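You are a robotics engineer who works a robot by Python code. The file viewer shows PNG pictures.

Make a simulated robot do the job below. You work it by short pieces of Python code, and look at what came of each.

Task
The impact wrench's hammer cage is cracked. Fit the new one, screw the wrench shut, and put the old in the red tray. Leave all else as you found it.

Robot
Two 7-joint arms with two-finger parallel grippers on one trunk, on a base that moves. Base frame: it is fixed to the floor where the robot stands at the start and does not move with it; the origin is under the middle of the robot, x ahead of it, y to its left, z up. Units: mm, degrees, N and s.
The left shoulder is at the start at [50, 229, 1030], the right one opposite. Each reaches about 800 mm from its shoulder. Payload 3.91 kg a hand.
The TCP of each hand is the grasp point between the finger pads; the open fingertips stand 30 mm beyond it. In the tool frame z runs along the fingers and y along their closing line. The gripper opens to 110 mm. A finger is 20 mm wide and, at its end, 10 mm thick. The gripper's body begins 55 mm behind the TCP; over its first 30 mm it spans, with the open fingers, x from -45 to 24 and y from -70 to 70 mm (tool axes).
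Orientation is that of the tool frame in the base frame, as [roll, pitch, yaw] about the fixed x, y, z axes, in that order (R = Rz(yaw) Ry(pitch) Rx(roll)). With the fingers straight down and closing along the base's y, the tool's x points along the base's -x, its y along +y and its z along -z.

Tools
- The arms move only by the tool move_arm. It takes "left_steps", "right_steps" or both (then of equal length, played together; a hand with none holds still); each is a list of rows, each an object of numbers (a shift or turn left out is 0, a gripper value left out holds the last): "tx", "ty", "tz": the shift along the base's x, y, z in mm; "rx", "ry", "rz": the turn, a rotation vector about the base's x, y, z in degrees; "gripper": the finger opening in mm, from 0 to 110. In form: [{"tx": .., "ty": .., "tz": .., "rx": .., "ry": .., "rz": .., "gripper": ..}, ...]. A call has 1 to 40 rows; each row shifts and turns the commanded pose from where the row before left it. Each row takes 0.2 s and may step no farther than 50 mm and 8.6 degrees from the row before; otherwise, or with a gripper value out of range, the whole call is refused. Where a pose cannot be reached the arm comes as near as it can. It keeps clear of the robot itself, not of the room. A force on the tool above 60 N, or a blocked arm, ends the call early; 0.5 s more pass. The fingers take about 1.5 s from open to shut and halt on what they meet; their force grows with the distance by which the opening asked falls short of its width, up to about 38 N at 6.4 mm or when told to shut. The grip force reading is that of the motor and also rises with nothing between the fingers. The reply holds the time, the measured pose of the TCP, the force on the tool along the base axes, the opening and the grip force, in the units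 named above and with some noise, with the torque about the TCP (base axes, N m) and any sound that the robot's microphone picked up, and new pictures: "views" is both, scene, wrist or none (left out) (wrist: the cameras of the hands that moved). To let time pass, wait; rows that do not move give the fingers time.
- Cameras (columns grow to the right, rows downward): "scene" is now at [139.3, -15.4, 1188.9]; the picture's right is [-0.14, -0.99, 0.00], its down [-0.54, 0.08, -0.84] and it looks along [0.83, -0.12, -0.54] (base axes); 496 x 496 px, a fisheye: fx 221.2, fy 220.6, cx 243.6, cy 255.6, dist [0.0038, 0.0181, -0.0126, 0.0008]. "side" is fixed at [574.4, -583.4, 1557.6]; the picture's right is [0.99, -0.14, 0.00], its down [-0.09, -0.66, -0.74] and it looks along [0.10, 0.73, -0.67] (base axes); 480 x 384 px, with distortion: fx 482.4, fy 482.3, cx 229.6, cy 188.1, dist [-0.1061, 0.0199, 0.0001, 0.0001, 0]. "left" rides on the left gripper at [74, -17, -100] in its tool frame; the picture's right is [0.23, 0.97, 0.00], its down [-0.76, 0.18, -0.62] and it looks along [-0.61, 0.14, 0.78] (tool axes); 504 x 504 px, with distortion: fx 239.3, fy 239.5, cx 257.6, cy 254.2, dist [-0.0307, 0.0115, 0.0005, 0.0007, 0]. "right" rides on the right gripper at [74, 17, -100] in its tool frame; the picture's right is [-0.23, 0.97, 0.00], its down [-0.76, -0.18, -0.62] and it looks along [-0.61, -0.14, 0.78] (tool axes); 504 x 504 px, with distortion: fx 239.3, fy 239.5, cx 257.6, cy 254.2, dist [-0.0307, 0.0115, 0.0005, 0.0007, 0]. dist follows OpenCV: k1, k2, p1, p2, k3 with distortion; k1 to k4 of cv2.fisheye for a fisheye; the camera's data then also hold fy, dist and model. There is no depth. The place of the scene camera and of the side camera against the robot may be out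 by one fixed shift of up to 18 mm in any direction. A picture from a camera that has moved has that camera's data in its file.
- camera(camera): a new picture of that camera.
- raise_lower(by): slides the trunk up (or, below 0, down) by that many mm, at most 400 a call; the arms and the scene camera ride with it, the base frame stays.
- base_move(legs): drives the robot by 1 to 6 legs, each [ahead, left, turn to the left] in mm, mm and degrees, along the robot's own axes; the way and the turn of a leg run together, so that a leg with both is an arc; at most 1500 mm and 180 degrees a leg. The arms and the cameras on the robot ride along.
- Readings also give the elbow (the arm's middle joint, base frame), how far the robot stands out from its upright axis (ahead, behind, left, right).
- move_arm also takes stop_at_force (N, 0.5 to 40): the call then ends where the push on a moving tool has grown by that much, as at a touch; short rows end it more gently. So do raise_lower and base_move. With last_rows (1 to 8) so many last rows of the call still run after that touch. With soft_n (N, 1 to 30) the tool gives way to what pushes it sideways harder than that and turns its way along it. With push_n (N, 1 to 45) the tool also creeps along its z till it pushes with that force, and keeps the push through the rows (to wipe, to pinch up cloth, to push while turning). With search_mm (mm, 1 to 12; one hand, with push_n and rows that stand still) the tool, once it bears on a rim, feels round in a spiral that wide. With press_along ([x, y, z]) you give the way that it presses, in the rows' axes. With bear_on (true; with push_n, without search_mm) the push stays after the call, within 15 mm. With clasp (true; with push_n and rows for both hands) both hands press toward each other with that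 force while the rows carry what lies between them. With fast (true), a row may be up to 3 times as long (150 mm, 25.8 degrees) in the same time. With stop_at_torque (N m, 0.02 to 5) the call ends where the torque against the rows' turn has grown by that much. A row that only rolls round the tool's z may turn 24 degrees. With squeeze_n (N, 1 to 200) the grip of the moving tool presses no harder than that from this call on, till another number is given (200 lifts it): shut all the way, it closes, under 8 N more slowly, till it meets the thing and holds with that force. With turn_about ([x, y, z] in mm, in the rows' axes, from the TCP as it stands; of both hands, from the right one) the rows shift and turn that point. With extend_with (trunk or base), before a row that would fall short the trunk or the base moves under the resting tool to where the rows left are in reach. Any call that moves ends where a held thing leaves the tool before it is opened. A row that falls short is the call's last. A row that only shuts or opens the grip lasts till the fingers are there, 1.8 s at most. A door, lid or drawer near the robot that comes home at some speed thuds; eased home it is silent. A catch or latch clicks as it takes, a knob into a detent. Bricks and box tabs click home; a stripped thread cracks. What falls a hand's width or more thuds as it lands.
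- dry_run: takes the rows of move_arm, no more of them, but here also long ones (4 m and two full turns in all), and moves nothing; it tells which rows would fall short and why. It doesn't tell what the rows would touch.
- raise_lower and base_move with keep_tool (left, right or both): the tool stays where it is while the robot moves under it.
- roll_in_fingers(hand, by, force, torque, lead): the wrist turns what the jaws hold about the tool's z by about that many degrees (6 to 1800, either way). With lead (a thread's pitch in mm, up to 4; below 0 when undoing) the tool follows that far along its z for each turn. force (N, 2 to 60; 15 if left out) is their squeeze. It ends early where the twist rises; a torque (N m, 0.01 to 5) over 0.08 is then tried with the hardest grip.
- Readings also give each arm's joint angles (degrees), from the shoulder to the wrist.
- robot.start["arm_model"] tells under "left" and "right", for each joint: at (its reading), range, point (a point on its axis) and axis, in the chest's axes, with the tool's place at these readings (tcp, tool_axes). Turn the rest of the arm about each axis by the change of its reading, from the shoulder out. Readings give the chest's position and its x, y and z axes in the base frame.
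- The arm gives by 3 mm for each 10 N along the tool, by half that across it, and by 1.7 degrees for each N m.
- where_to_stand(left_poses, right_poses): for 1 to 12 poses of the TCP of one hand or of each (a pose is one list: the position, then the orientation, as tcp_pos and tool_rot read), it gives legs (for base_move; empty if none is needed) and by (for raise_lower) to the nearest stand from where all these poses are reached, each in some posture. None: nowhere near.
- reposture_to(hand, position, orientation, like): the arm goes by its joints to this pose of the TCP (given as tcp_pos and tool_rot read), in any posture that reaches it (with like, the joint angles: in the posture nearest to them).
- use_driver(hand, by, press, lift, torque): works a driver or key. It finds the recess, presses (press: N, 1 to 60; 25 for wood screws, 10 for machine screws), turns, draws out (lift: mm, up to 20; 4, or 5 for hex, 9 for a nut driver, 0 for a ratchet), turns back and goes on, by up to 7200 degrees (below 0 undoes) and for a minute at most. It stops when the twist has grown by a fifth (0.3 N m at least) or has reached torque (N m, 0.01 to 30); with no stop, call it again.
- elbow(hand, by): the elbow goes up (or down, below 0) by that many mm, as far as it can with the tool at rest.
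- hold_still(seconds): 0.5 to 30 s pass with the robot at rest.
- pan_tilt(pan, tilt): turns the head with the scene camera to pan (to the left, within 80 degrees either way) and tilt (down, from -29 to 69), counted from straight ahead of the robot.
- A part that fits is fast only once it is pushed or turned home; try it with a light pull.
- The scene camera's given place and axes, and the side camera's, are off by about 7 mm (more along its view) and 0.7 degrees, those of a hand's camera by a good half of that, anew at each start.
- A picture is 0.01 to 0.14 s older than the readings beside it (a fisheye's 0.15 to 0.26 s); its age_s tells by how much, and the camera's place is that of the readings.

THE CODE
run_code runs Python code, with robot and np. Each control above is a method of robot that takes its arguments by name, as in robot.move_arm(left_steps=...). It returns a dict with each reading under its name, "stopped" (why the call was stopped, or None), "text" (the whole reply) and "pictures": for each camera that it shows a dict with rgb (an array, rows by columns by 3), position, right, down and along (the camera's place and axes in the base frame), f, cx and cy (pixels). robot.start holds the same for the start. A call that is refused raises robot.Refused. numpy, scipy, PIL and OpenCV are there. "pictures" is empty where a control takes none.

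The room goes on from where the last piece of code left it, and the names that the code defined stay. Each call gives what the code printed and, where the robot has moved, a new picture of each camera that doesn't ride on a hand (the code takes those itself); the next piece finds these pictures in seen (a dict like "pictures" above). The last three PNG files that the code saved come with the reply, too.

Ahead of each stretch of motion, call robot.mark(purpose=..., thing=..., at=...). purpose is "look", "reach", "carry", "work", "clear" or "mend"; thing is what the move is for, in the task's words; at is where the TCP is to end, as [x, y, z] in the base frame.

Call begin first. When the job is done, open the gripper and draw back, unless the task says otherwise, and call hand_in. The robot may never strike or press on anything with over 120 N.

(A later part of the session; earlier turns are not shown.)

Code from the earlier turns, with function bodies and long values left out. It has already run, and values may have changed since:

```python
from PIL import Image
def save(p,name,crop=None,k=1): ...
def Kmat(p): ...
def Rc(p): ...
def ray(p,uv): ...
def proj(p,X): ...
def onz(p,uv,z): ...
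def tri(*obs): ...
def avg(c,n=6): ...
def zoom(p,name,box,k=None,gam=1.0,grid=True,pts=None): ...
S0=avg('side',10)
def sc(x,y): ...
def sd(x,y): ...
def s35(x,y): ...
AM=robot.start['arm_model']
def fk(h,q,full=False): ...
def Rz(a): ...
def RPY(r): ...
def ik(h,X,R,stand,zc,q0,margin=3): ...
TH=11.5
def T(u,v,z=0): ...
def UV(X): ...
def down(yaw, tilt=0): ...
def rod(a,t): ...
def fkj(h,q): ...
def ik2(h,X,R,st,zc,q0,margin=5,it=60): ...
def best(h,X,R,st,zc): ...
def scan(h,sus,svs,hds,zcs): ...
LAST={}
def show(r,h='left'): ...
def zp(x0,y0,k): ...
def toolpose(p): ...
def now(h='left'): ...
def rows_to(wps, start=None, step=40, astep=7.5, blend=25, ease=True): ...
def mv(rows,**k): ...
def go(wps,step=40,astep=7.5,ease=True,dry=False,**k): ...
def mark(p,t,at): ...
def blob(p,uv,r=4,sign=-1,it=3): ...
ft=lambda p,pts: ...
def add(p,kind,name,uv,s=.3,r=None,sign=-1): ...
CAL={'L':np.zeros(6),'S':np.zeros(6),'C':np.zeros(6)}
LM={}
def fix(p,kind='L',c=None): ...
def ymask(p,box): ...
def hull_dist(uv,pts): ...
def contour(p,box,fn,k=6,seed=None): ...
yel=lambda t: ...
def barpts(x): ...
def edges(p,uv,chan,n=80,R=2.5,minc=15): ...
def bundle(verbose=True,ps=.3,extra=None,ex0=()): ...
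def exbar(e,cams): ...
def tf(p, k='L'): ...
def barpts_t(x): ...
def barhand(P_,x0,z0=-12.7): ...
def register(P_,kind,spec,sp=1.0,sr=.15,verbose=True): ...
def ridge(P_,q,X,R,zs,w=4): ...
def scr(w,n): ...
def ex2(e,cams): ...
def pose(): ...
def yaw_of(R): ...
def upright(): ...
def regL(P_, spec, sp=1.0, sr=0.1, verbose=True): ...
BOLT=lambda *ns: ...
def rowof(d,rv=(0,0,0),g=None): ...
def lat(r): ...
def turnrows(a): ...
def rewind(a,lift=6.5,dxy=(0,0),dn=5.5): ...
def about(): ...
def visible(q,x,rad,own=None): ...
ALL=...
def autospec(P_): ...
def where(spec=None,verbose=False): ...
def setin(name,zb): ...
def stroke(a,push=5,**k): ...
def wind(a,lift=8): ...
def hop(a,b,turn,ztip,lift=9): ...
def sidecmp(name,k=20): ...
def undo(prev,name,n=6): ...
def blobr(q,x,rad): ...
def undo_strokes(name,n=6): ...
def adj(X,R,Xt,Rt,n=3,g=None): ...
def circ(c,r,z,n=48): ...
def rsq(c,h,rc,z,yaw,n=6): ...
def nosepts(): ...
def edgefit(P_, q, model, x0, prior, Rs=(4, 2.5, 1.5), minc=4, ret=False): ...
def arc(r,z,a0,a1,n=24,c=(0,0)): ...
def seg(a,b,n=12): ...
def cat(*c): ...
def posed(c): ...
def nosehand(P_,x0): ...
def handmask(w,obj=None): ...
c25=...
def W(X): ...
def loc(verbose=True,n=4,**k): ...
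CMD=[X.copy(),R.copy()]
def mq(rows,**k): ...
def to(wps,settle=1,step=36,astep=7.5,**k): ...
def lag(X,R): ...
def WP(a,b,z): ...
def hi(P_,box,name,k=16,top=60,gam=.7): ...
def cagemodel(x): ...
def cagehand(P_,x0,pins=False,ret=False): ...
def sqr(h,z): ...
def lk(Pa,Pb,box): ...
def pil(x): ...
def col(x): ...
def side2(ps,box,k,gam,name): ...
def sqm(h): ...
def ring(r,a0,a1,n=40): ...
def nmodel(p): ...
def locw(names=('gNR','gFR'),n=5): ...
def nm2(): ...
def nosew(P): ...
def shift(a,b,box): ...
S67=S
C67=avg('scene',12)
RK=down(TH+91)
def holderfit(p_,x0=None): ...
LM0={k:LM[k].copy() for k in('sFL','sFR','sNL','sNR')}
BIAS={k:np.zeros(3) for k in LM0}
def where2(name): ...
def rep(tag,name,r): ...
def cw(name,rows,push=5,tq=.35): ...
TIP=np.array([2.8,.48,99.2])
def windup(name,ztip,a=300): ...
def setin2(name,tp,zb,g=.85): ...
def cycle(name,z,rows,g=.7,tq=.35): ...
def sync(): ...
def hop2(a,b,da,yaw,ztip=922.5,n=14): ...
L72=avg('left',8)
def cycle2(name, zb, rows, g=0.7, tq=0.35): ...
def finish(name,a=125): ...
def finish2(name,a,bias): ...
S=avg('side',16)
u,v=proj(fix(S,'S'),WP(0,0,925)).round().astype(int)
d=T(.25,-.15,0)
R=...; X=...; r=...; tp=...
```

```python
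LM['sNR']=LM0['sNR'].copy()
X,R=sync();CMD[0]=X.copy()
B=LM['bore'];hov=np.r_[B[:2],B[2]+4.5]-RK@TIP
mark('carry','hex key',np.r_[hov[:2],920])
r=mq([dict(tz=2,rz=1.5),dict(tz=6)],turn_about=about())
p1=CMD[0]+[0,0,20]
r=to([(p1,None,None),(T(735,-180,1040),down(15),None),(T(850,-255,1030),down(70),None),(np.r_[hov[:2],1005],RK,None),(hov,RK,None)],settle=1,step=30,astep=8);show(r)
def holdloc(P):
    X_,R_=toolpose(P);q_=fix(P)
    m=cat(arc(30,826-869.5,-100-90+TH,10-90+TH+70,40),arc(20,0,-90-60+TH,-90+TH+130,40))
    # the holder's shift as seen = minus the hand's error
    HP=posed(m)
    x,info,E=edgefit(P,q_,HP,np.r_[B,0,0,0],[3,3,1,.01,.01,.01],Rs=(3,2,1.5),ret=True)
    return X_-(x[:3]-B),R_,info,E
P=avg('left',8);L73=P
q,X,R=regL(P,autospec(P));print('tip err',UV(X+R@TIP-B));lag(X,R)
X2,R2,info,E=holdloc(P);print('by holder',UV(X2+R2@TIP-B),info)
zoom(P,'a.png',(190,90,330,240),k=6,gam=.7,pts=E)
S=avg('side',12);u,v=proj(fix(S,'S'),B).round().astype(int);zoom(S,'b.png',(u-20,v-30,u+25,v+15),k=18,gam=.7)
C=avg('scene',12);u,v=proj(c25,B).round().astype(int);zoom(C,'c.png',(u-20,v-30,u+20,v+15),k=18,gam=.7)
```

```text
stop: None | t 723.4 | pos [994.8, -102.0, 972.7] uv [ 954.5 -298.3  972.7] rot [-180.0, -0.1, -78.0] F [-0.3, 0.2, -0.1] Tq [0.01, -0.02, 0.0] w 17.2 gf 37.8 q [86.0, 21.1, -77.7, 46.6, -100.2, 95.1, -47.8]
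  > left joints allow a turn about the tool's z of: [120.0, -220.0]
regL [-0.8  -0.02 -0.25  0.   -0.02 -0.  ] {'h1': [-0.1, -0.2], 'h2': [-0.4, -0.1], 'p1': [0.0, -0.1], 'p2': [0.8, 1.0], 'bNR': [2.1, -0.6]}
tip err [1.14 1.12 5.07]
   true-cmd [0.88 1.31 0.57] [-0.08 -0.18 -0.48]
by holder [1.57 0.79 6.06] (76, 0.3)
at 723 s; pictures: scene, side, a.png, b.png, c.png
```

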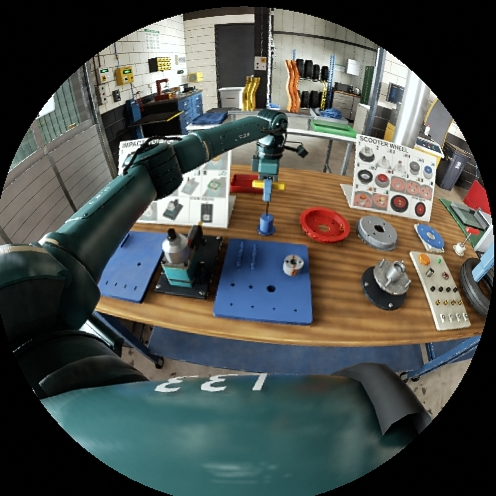

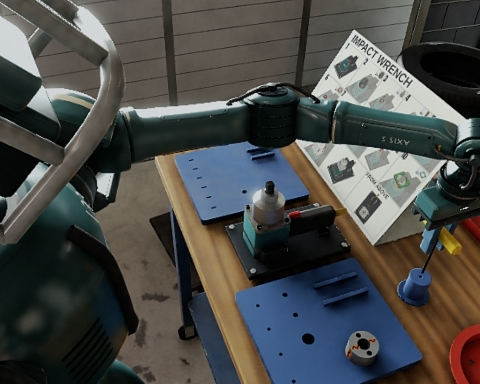

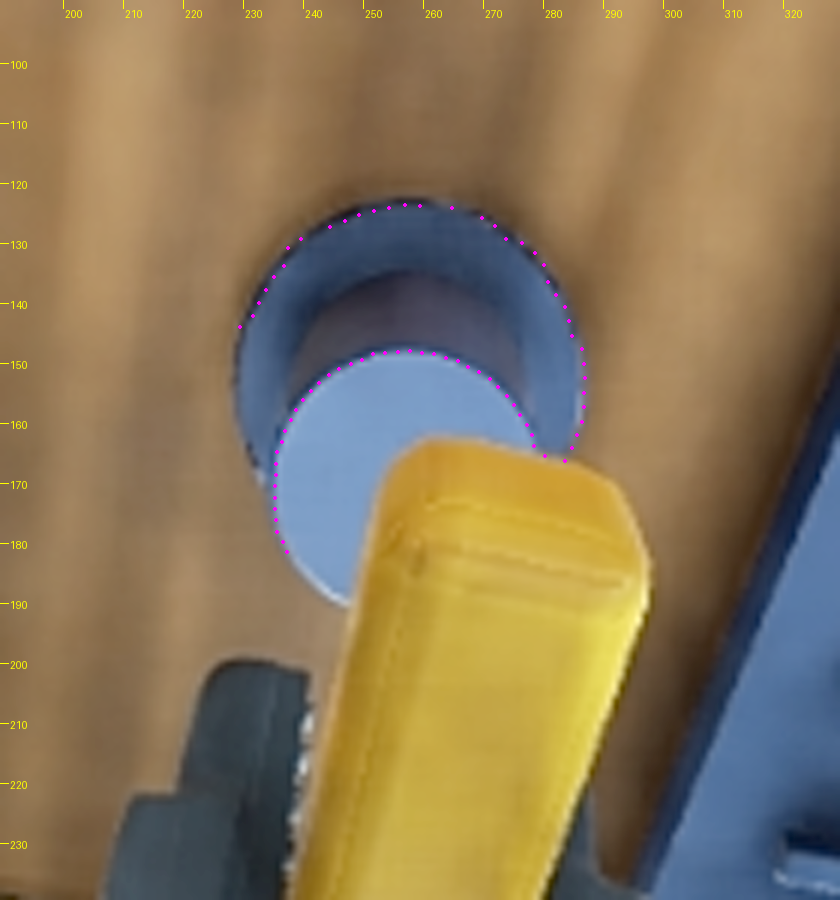

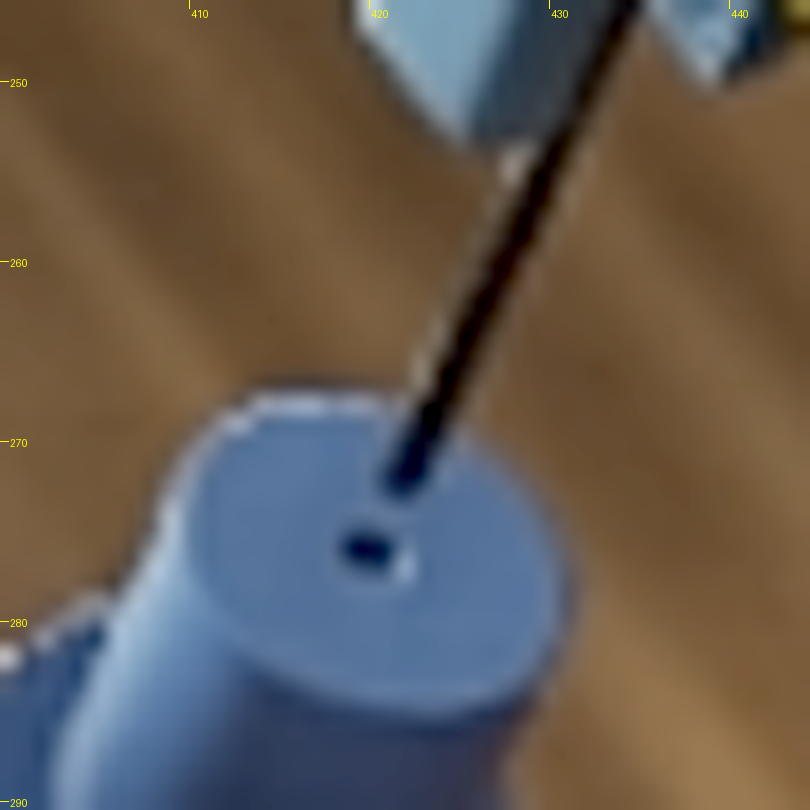

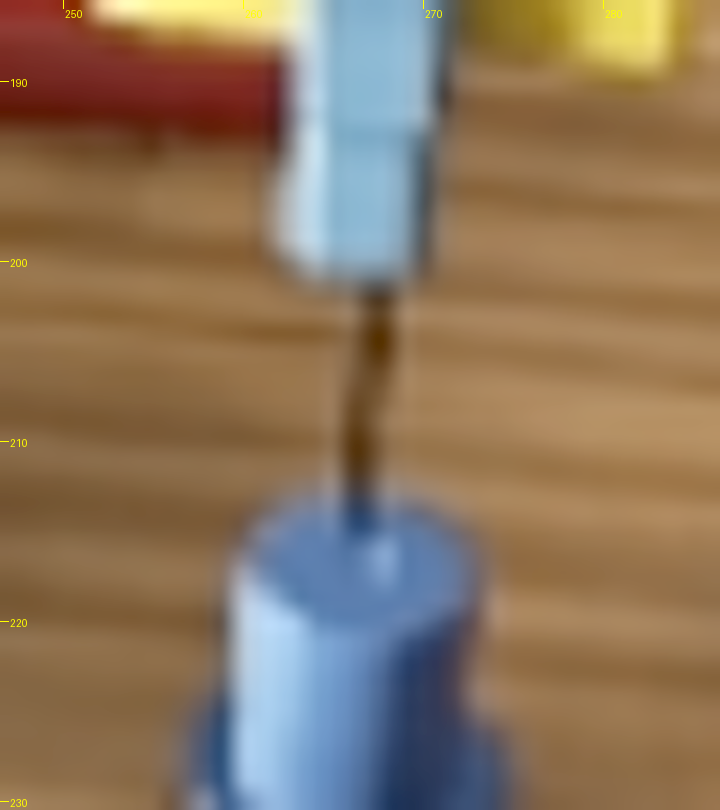

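```python
d=T(-1.35,-1.0,0)*.6
r=mq([dict(tx=d[0],ty=d[1],tz=-1),dict(tz=-2),dict(tz=-2),dict(tz=-2),dict(tz=-2.5),dict(tz=-3),dict(tz=-4)],stop_at_force=4);show(r)
P=avg('left',6)
q,X,R=regL(P,[ALL[k] for k in('h1','h2','p1')]);print('tip err',UV(X+R@TIP-B));lag(X,R)
X2,R2,info,E=holdloc(P);print('by holder',UV(X2+R2@TIP-B),info)
S=avg('side',12);u,v=proj(fix(S,'S'),B).round().astype(int);zoom(S,'b.png',(u-20,v-30,u+25,v+15),k=18,gam=.7)
```

```text
stop: None | t 725.1 | pos [994.1, -103.9, 955.6] uv [ 953.4 -300.   955.6] rot [-180.0, 0.0, -78.1] F [-0.3, 0.1, -1.0] Tq [0.05, 0.0, 0.0] w 17.2 gf 38.3 q [84.4, 21.2, -78.0, 47.3, -100.6, 93.5, -47.3]
  > left joints allow a turn about the tool's z of: [120.0, -220.0]
regL [-0.23 -0.28 -0.13 -0.   -0.01  0.01] {'h1': [-0.2, -0.0], 'p1': [0.2, 0.0]}
tip err [ -0.42  -0.76 -12.04]
   true-cmd [ 0.21  0.09 -0.05] [-0.12 -0.15 -0.54]
by holder [ -0.4   -0.53 -11.85] (63, 0.26)
at 725 s; pictures: scene, side, b.png
```

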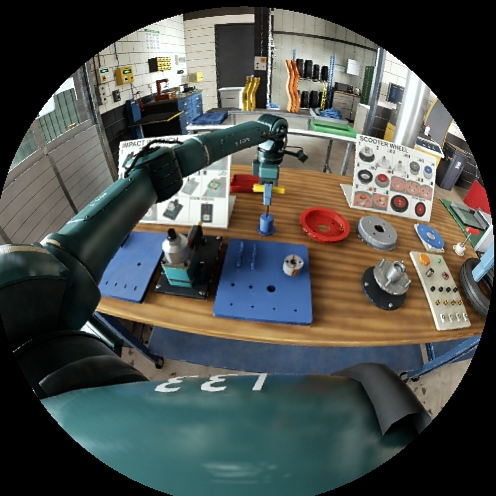

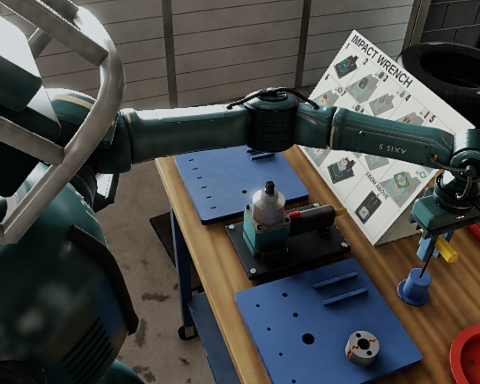

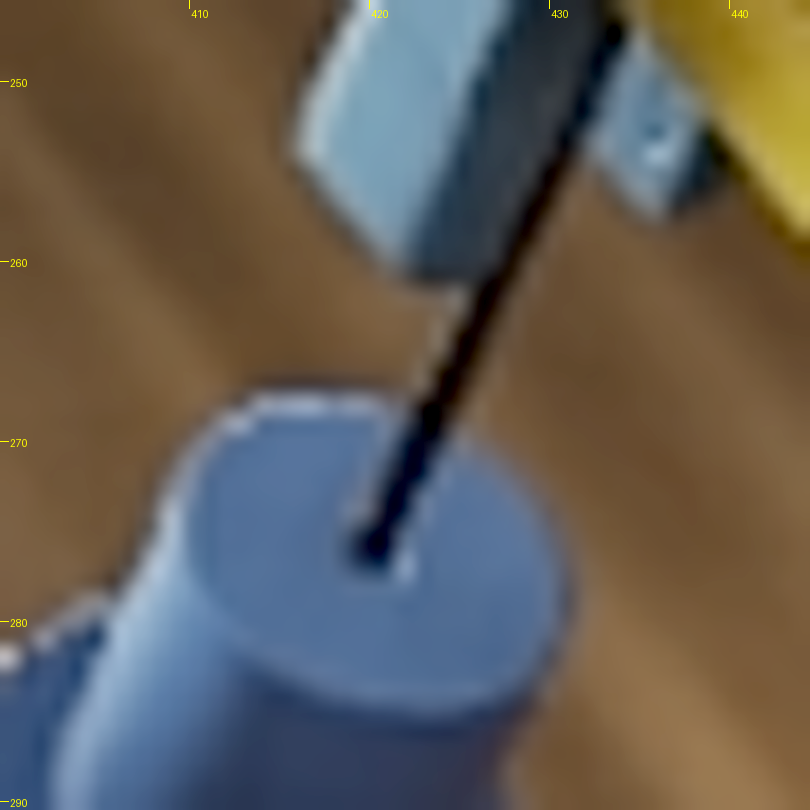

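```python
d=T(.15,.3,0)
r=mq([dict(tx=d[0],ty=d[1],tz=-4)]+[dict(tz=-5)]*5+[dict(tz=-3.5),dict(tz=-2.2),dict(tz=-1.5)],stop_at_force=5);show(r)
if r['left_tcp_pos'][2]<922:
    mark('clear','hex key',np.r_[CMD[0][:2],985])
    r=mq([dict(gripper=36)]);show(r)
    r=to([(np.r_[CMD[0][:2],985],RK,44)],settle=0);show(r)
L74=avg('left',8);S74=avg('side',12);C74=avg('scene',16)
Image.fromarray(L74['rgb']).resize((1008,1008),Image.BICUBIC).save('a.png')
zoom(C74,'b.png',(200,140,330,260),k=8,gam=.8)
zoom(S74,'c.png',(340,150,480,320),k=6,gam=.7)
```

```text
stop: None | t 727.4 | pos [994.5, -104.0, 918.6] uv [ 953.8 -300.2  918.6] rot [-180.0, -0.1, -78.1] F [-0.9, 0.1, -1.0] Tq [0.01, 0.0, 0.0] w 17.2 gf 37.9 q [81.2, 20.7, -78.9, 46.1, -101.4, 89.8, -47.9]
  > left joints allow a turn about the tool's z of: [120.0, -220.0]
stop: None | t 728.0 | pos [994.0, -103.8, 918.5] uv [ 953.4 -299.9  918.5] rot [-179.9, -0.1, -77.7] F [-0.3, 0.2, 0.2] Tq [0.02, -0.01, 0.03] w 36.3 gf 0.0 q [81.2, 20.8, -78.9, 46.4, -101.4, 89.9, -47.5]
  > left joints allow a turn about the tool's z of: [120.0, -220.0]
stop: None | t 729.2 | pos [994.7, -101.6, 984.3] uv [ 954.5 -297.9  984.3] rot [-179.9, -0.1, -77.7] F [-0.6, 0.0, -0.6] Tq [-0.02, 0.04, 0.04] w 43.9 gf 0.0 q [87.1, 21.2, -77.7, 46.7, -99.7, 96.1, -47.6]
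  > left joints allow a turn about the tool's z of: [120.0, -220.0]
at 729 s; pictures: scene, side, a.png, b.png, c.png
```

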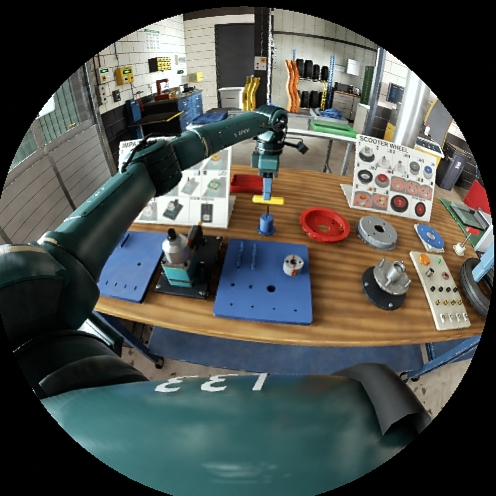

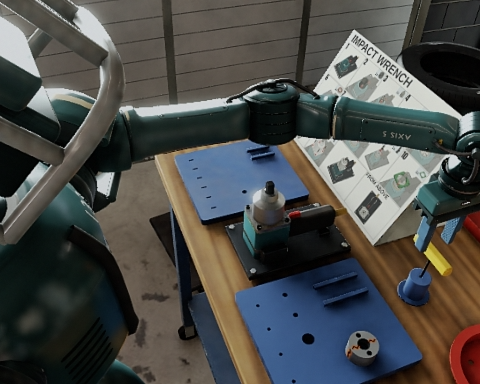

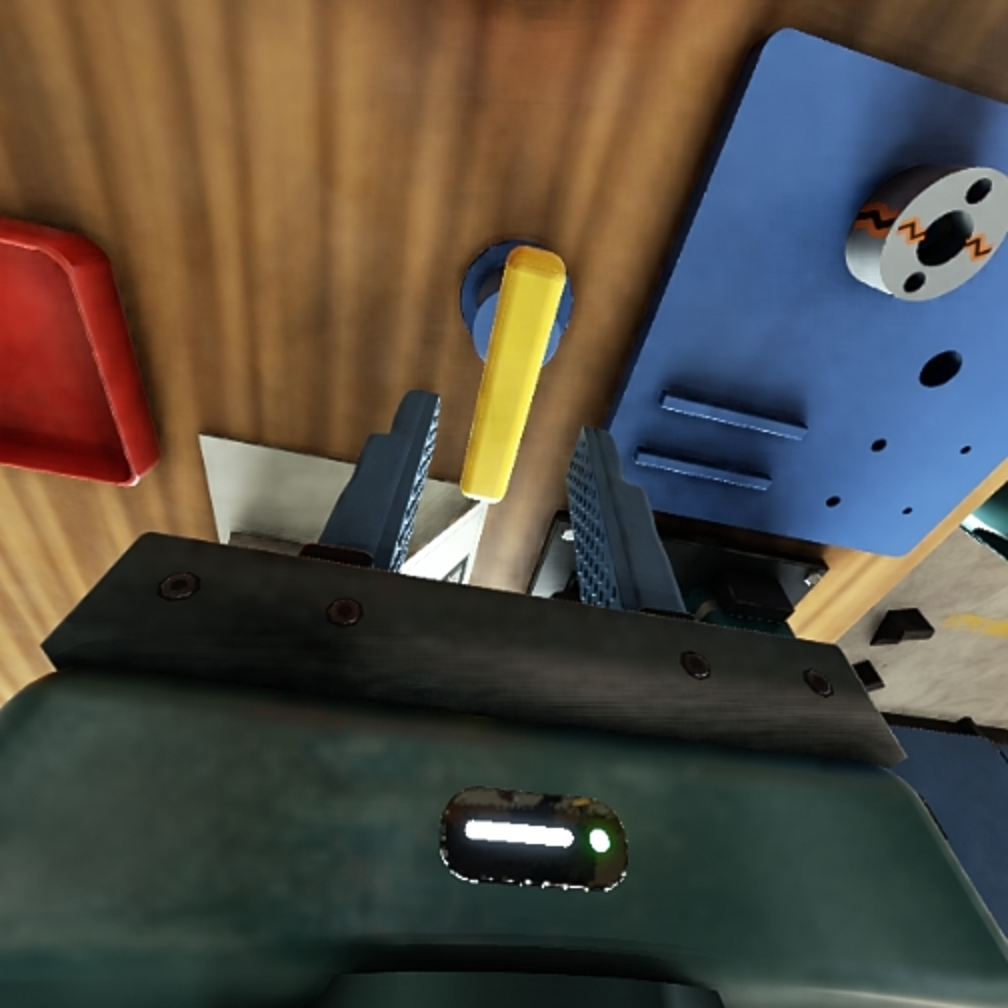

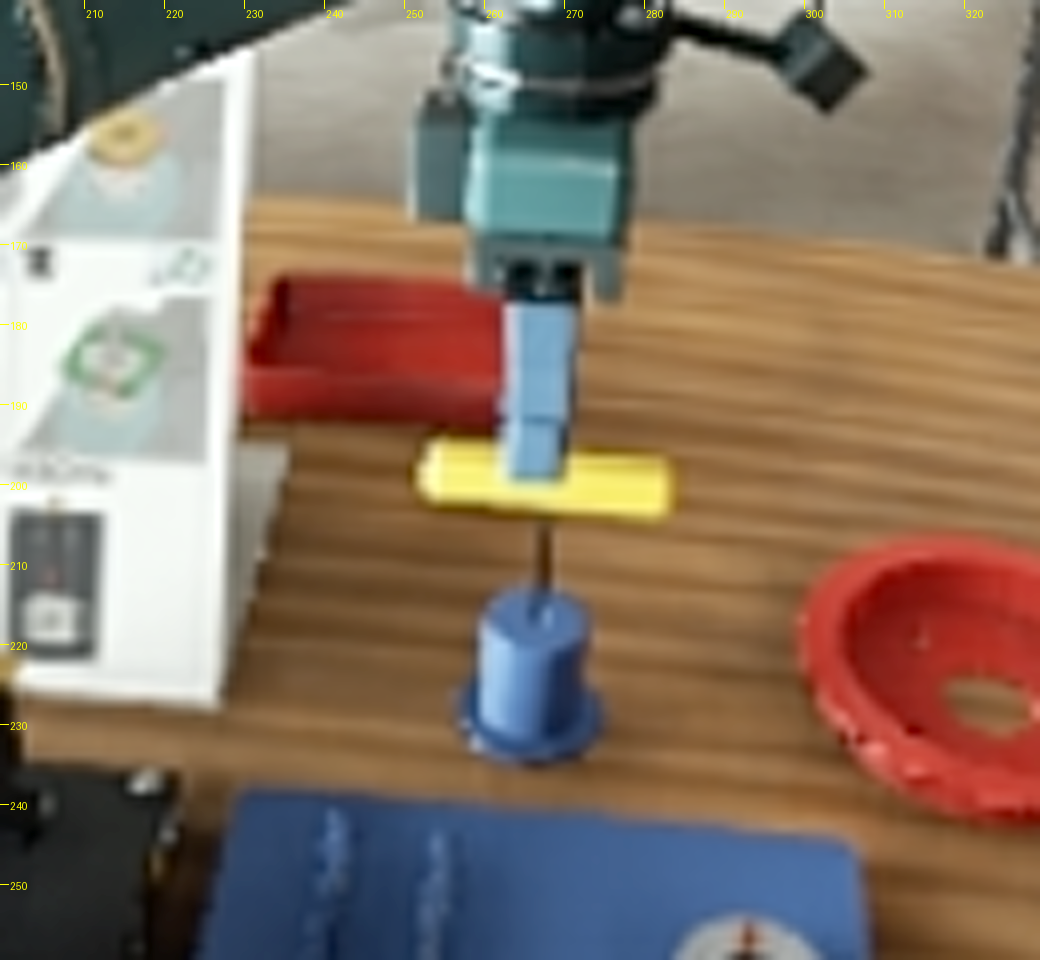

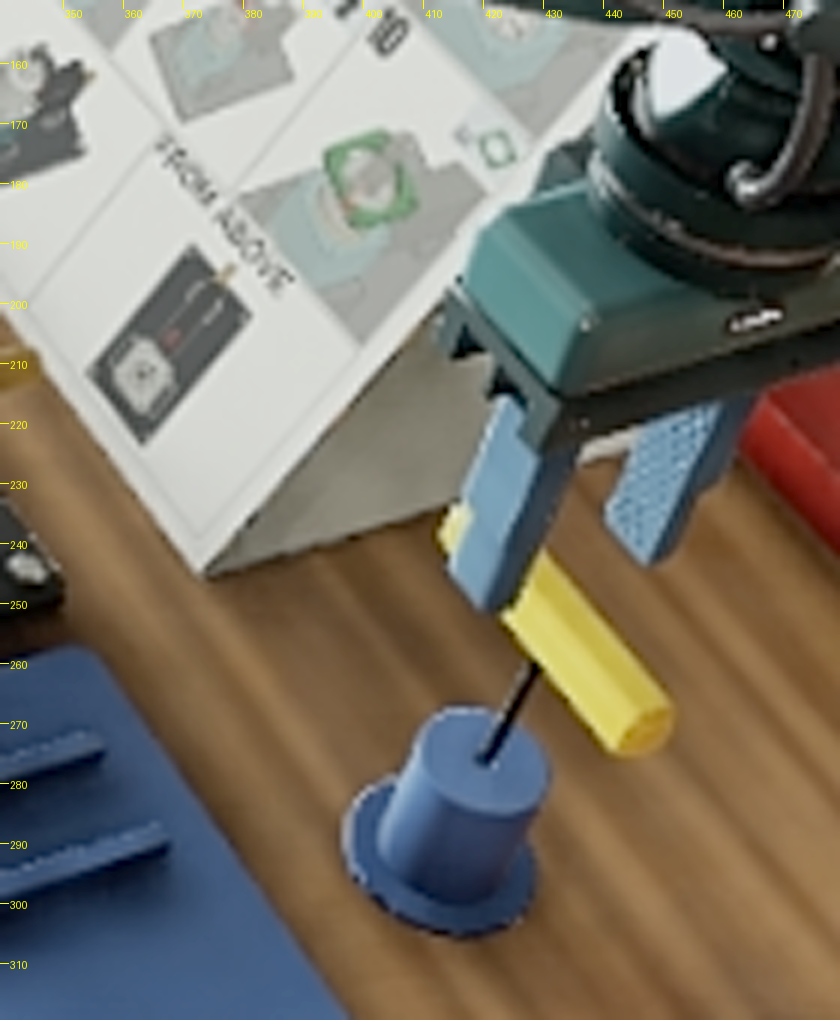

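```python
handmask(44)
q74,X,R=regL(L74,[ALL[k] for k in('h1','h2','p1')])
zoom(L74,'a.png',(0,95,125,280),k=6,gam=.7)
c67=fix(C67,'C') if False else None
zoom(C67,'b.png',(215,120,285,205),k=12,gam=.8)
zoom(S67,'c.png',(400,20,480,260),k=4,gam=.7)
```

```text
regL [-1.46 -0.65  0.52 -0.    0.04  0.04] {'h1': [0.0, -0.1], 'h2': [-0.1, -0.0], 'p1': [0.3, 0.1]}
at 729 s; pictures: a.png, b.png, c.png
```

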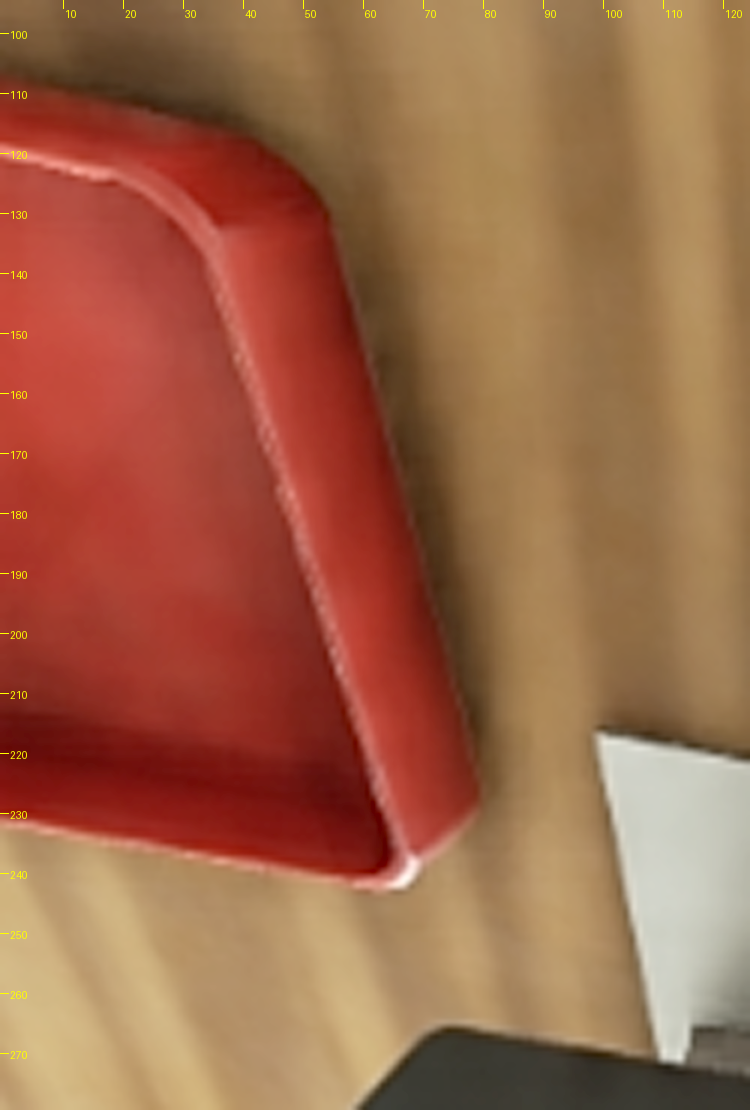

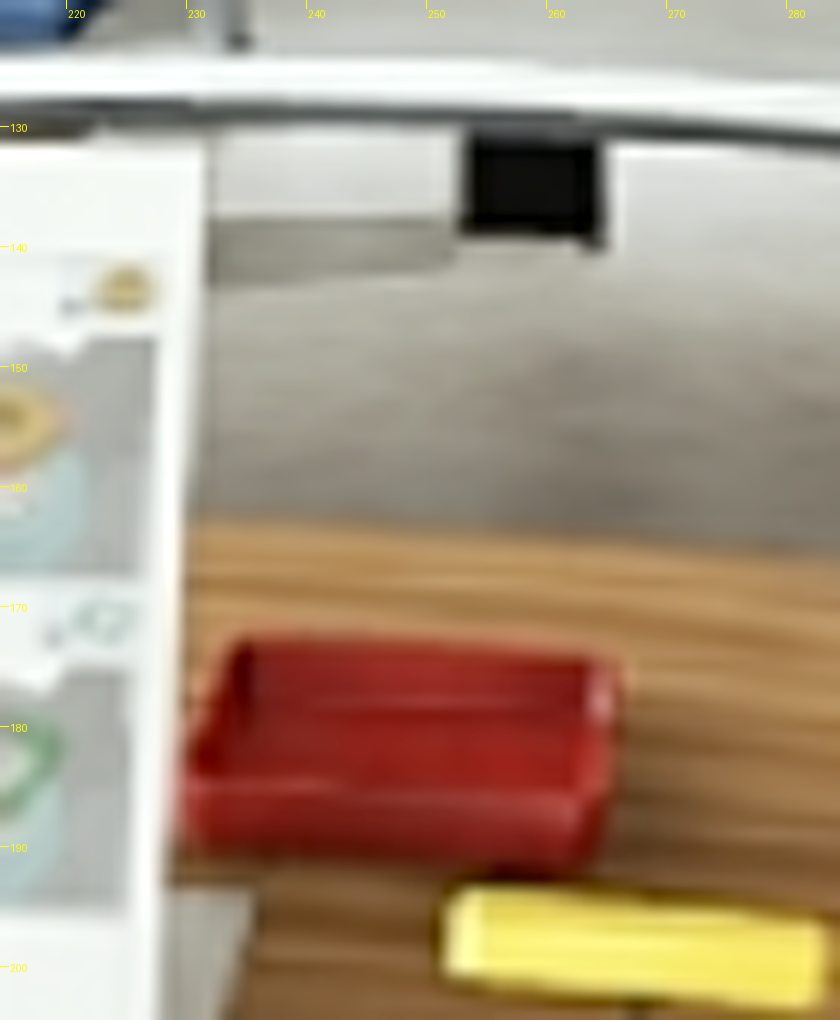

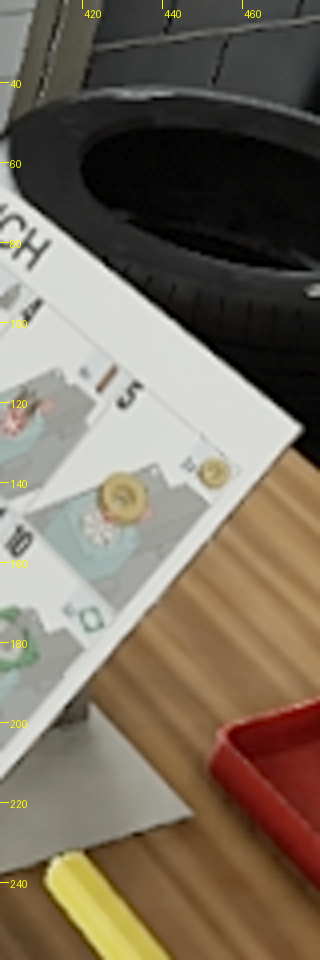

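```python
print(CAL.keys())
cc=fix(C67,'C');ss=fix(S67,'S')
print('foot near edge',[UV(onz(q74,u,820)).round(0) for u in[(54.5,130),(79,226),(42,118),(5,108)]])
for z in(845,850,855): print(z,'rim hand',[UV(onz(q74,u,z)).round(0)[:2] for u in[(35.5,135),(67.5,237),(62,242),(2,231.5),(18,123.5),(2,120)]])
for z in(845,850,855): print(z,'rim scene',[UV(onz(cc,u,z)).round(0)[:2] for u in[(230,184.7),(264,186),(266,174.5),(233.5,172.7)]])
print('scene foot',[UV(onz(cc,u,820)).round(0)[:2] for u in[(231,190),(262,191.3),(235.6,193.5)]],'board foot by hand',UV(onz(q74,(98.7,216.3),822)),'side',UV(onz(ss,(447.5,223),822)))
print('rim corner',UV(tri([(q74,(66.5,241)),(ss,(455,201.5))])) if False else '')
```

```text
dict_keys(['L', 'S', 'C'])
foot near edge [array([1163., -273.,  820.]), array([1162., -153.,  820.]), array([1172., -282.,  820.]), array([1205., -282.,  820.])]
845 rim hand [array([1164., -273.]), array([1162., -153.]), array([1171., -142.]), array([1240., -141.]), array([1176., -280.]), array([1190., -279.])]
850 rim hand [array([1160., -275.]), array([1158., -157.]), array([1166., -147.]), array([1235., -146.]), array([1172., -282.]), array([1185., -281.])]
855 rim hand [array([1156., -277.]), array([1154., -162.]), array([1162., -152.]), array([1229., -151.]), array([1168., -284.]), array([1181., -283.])]
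845 rim scene [array([1167., -149.]), array([1175., -281.]), array([1277., -283.]), array([1274., -143.])]
850 rim scene [array([1158., -151.]), array([1167., -282.]), array([1267., -283.]), array([1264., -145.])]
855 rim scene [array([1149., -152.]), array([1158., -282.]), array([1257., -284.]), array([1254., -147.])]
scene foot [array([1167., -152.]), array([1175., -275.]), array([1143., -174.])] board foot by hand [1132.27 -176.86  822.  ] side [1132.13 -175.44  822.  ]
rim corner 
at 729 s; pictures: none, as the robot has not moved
```

```python
x,e=tri((cc,(231.8,131.2)),(ss,(475.2,126.5)));print('board top right',UV(x),e)
x,e=tri((cc,(227,227.5)),(ss,(373,245.2)));print('board bottom right',UV(x),e)
x,e=tri((cc,(230,184.7)),(ss,(454,202.5)),(q74,(67,240)));print('tray corner',UV(x),e)
print('stand uv',UV([352.6,-256.3,0]),'heading rel',-5.7-TH)
rr=robot.hold_still(seconds=.5) if False else None
print({k:LAST[k] for k in LAST if 'stand' in k or 'chest' in k or 'trunk' in k or 'right_' in k})
for tilt in(0,20,30,40,45):
  for yw in(10,25):
    Rt=RPY([180,-tilt,TH+yw])
    for c in(T(1205,-235,826),):
        ax=Rt[:,2]
        Xp=c+[0,0,14]-ax*12
        w=robot.where_to_stand(left_poses=[list(Xp)+[180,-tilt,TH+yw]])
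        print(tilt,yw,ax.round(2),Rt[:,0].round(2),{k:v for k,v in w.items() if k in('legs','by')}, w['text'][:100] if 'legs' not in w else '')
```

```text
board top right [1089.05 -178.51 1086.38] [array([0.1, 0.1]), array([-0. , -0.3])]
board bottom right [ 939.84 -180.06  821.54] [array([-0.5, -0.8]), array([-0.4,  1.4])]
tray corner [1160.69 -149.35  848.74] [array([-0.2, -0.1]), array([0.4, 0.7]), array([0.1, 0.9])]
stand uv [ 294.42 -321.45    0.  ] heading rel -17.2
{'right_tcp_pos': [702.0, -585.8, 1132.2], 'right_tool_rot': [180.0, 0.0, 174.5], 'right_ft_force': [-0.7, -0.1, 0.1], 'right_torque': [0.0, 0.02, 0.04], 'right_gripper_width': 110.1, 'right_grip_force': 0.1, 'right_joint angles': [-19.1, 129.0, 32.9, 111.6, -53.0, 84.1, -142.6], 'right_elbow': [435.4, -729.8, 1340.8], 'trunk travel left (down, up)': [-374.0, 129.0], 'stands out': [688.0, 295.0, 389.0, 538.0], 'chest position': [351.7, -257.3, 1155.4], 'chest axes': [[0.9954, -0.0953, 0.0], [0.0953, 0.9954, 0.0], [0.0, 0.0, 1.0]], 'right_mean force': [-0.24, -0.14, 0.1]}
0 10 [ 0. -0. -1.] [0.93 0.37 0.  ] {'legs': None, 'by': None} 
0 25 [ 0. -0. -1.] [ 0.8   0.59 -0.  ] {'legs': None, 'by': None} 
20 10 [ 0.32  0.13 -0.94] [0.87 0.34 0.34] {'legs': None, 'by': None} 
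20 25 [ 0.27  0.2  -0.94] [0.76 0.56 0.34] {'legs': None, 'by': None} 
30 10 [ 0.47  0.18 -0.87] [0.81 0.32 0.5 ] {'legs': [[0.0, 75.0, 0.0], [0.0, 0.0, -60.0]], 'by': -100.0} 
30 25 [ 0.4   0.3  -0.87] [0.7  0.52 0.5 ] {'legs': [[0.0, 75.0, 0.0], [0.0, 0.0, -60.0]], 'by': -100.0} 
40 10 [ 0.6   0.24 -0.77] [0.71 0.28 0.64] {'legs': [[0.0, 75.0, 0.0], [0.0, 0.0, -60.0]], 'by': -100.0} 
40 25 [ 0.52  0.38 -0.77] [0.62 0.46 0.64] {'legs': [[0.0, 75.0, 0.0], [0.0, 0.0, -60.0]], 'by': -100.0} 
45 10 [ 0.66  0.26 -0.71] [0.66 0.26 0.71] {'legs': [[0.0, 75.0, 0.0], [0.0, 0.0, -60.0]], 'by': -100.0} 
45 25 [ 0.57  0.42 -0.71] [0.57 0.42 0.71] {'legs': [[0.0, 75.0, 0.0], [0.0, 0.0, -60.0]], 'by': -100.0}
at 729 s; pictures: scene, side
```

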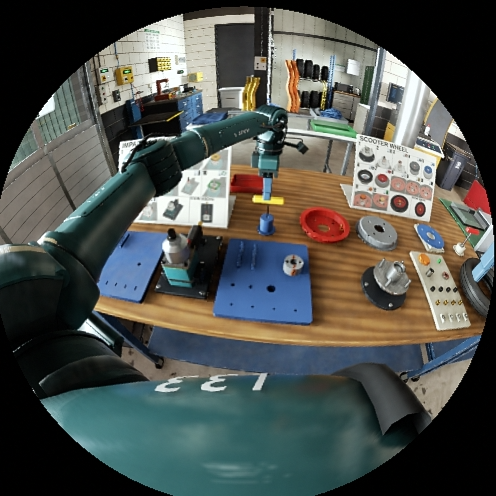

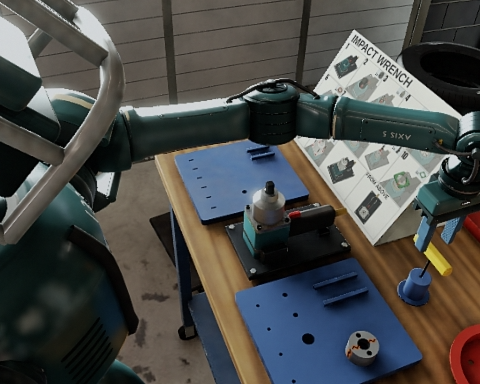

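```python
print(AM['left']['range'])
print(robot.start['text'][:1500] if 'text' in robot.start else robot.start.keys())
st0=np.array([352.6,-256.3,-5.7])
def gp(c,tilt,psi):
    Rt=RPY([180,-tilt,TH+psi]);return c+[0,0,18]-Rt[:,2]*20,Rt
qn=LAST['left_joint angles']
for tilt in(35,42,50):
  for dl in(-25,-30,-35,-40,-45,-50):
    o=[]
    for zc in(1155,1105,1055):
        Xp,Rt=gp(T(1205,-222,823),tilt,20)
        q,e,el=ik2('left',Xp,Rt,st0+[0,0,dl],zc,[85,25,-78,45,-95,60,0],margin=3,it=150)
        o.append(f"{zc}: e{e:5.1f} j4 {q[3]:4.0f} j2 {q[1]:4.0f} el {UV(el).round(0)}")
    print(tilt,dl,' | '.join(o))
```

```text
[[-66.0, 170.0], [-23.0, 147.0], [-147.0, 147.0], [2.0, 144.0], [-164.0, 164.0], [-115.0, 115.0], [-172.0, 172.0]]
clock: 0.0
left_tcp_pos: [410.1, 75.9, 1067.3]
left_tool_rot: [-180.0, 0.0, -179.9]
left_ft_force: [-0.7, -0.6, -0.5]
left_torque: [0.0, 0.0, 0.0]
left_gripper_width: 110.0
left_grip_force: 0.0
left_joint angles: [112.6, 24.5, -77.4, 92.3, -67.2, 110.0, -105.7]
left_elbow: [315.2, 342.4, 1146.8]
right_tcp_pos: [379.7, -294.3, 1014.1]
right_tool_rot: [-180.0, -0.1, -180.0]
right_ft_force: [0.5, 0.3, 0.1]
right_torque: [-0.01, 0.02, 0.02]
right_gripper_width: 110.1
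right_grip_force: 0.0
right_joint angles: [-18.8, 129.2, 33.3, 111.0, -52.5, 84.9, -142.8]
right_elbow: [131.9, -462.6, 1219.5]
trunk travel left (down, up): [-250.0, 253.0]
robot x, y, heading: [0.2, -4.3, 0.1]
stands out: [455.0, 295.0, 405.0, 537.0]
chest position: [0.9, -0.3, 1029.6]
chest axes: [[1.0, 0.0, 0.0], [0.0, 1.0, 0.0], [0.0, 0.0, 1.0]]
head pan, tilt: [-8.0, 33.0]
35 -25 1155: e 18.4 j4    5 j2   33 el [ 790. -203. 1097.] | 1105: e 38.9 j4   11 j2   40 el [ 787. -243. 1055.] | 1055: e  1.2 j4    7 j2   38 el [ 793. -225. 1034.]
35 -30 1155: e  3.1 j4    6 j2   43 el [ 798. -229. 1083.] | 1105: e  0.1 j4   24 j2   52 el [ 804. -191. 1061.] | 1055: e  0.1 j4   30 j2   56 el [ 805. -174. 1034.]
35 -35 1155: e  0.1 j4   25 j2   59 el [ 809. -197. 1093.] | 1105: e  0.2 j4   35 j2   64 el [ 811. -171. 1068.] | 1055: e  0.1 j4   39 j2   67 el [ 810. -160. 1037.]
35 -40 1155: e  0.1 j4   34 j2   69 el [ 816. -186. 1105.] | 1105: e  0.0 j4   41 j2   74 el [ 814. -166. 1077.] | 1055: e  0.0 j4   45 j2   76 el [ 813. -155. 1041.]
35 -45 1155: e  0.0 j4   39 j2   78 el [ 820. -188. 1118.] | 1105: e  0.2 j4   45 j2   83 el [ 816. -167. 1087.] | 1055: e  0.1 j4   48 j2   85 el [ 813. -155. 1047.]
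35 -50 1155: e  0.1 j4   42 j2   85 el [ 824. -197. 1132.] | 1105: e  0.0 j4   48 j2   90 el [ 817. -174. 1097.] | 1055: e  0.0 j4   51 j2   93 el [ 812. -160. 1054.]
42 -25 1155: e  2.5 j4    7 j2   36 el [ 782. -228. 1075.] | 1105: e  0.1 j4   26 j2   46 el [ 792. -180. 1054.] | 1055: e  0.0 j4   33 j2   50 el [ 794. -162. 1028.]
42 -30 1155: e  0.3 j4   28 j2   53 el [ 798. -183. 1085.] | 1105: e  0.0 j4   38 j2   58 el [ 801. -159. 1060.] | 1055: e  0.0 j4   42 j2   61 el [ 801. -146. 1031.]
42 -35 1155: e  0.0 j4   38 j2   63 el [ 807. -171. 1096.] | 1105: e  0.1 j4   45 j2   68 el [ 806. -150. 1068.] | 1055: e  0.0 j4   49 j2   71 el [ 805. -139. 1035.]
42 -40 1155: e  0.1 j4   43 j2   73 el [ 813. -168. 1109.] | 1105: e  0.0 j4   50 j2   77 el [ 810. -149. 1078.] | 1055: e  0.3 j4   54 j2   80 el [ 807. -137. 1041.]
42 -45 1155: e  0.0 j4   47 j2   80 el [ 817. -174. 1123.] | 1105: e  0.1 j4   53 j2   85 el [ 812. -153. 1090.] | 1055: e  0.0 j4   57 j2   88 el [ 807. -139. 1049.]
42 -50 1155: e  0.1 j4   50 j2   87 el [ 820. -185. 1137.] | 1105: e  0.0 j4   55 j2   93 el [ 812. -161. 1101.] | 1055: e  0.0 j4   59 j2   96 el [ 806. -146. 1057.]
50 -25 1155: e  0.0 j4   27 j2   44 el [ 785. -183. 1072.] | 1105: e  0.0 j4   38 j2   51 el [ 789. -154. 1049.] | 1055: e  0.3 j4   44 j2   54 el [ 791. -138. 1021.]
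50 -30 1155: e  0.0 j4   38 j2   56 el [ 796. -164. 1082.] | 1105: e  0.1 j4   46 j2   61 el [ 797. -142. 1056.] | 1055: e  0.0 j4   51 j2   64 el [ 797. -129. 1026.]
50 -35 1155: e  0.0 j4   45 j2   66 el [ 804. -158. 1094.] | 1105: e  0.2 j4   52 j2   70 el [ 803. -138. 1066.] | 1055: e  0.1 j4   57 j2   73 el [ 801. -125. 1032.]
50 -40 1155: e  0.1 j4   50 j2   74 el [ 810. -159. 1108.] | 1105: e  0.0 j4   57 j2   79 el [ 807. -139. 1078.] | 1055: e  0.2 j4   61 j2   82 el [ 802. -125. 1041.]
50 -45 1155: e  0.0 j4   53 j2   82 el [ 815. -167. 1123.] | 1105: e  0.0 j4   60 j2   87 el [ 809. -145. 1090.] | 1055: e  0.0 j4   64 j2   90 el [ 803. -129. 1050.]
50 -50 1155: e  0.1 j4   56 j2   88 el [ 819. -180. 1137.] | 1105: e  0.0 j4   62 j2   94 el [ 810. -155. 1102.] | 1055: e  0.0 j4   65 j2   98 el [ 801. -136. 1058.]
at 729 s; pictures: none, as the robot has not moved
```

```python
zoom(L72,'a.png',(0,40,220,330),k=4,gam=.7)
zoom(S74,'b.png',(0,120,260,384),k=4,gam=.45)
zoom(C74,'c.png',(0,270,330,430),k=4,gam=.5)
```

```text
at 729 s; pictures: a.png, b.png, c.png
```

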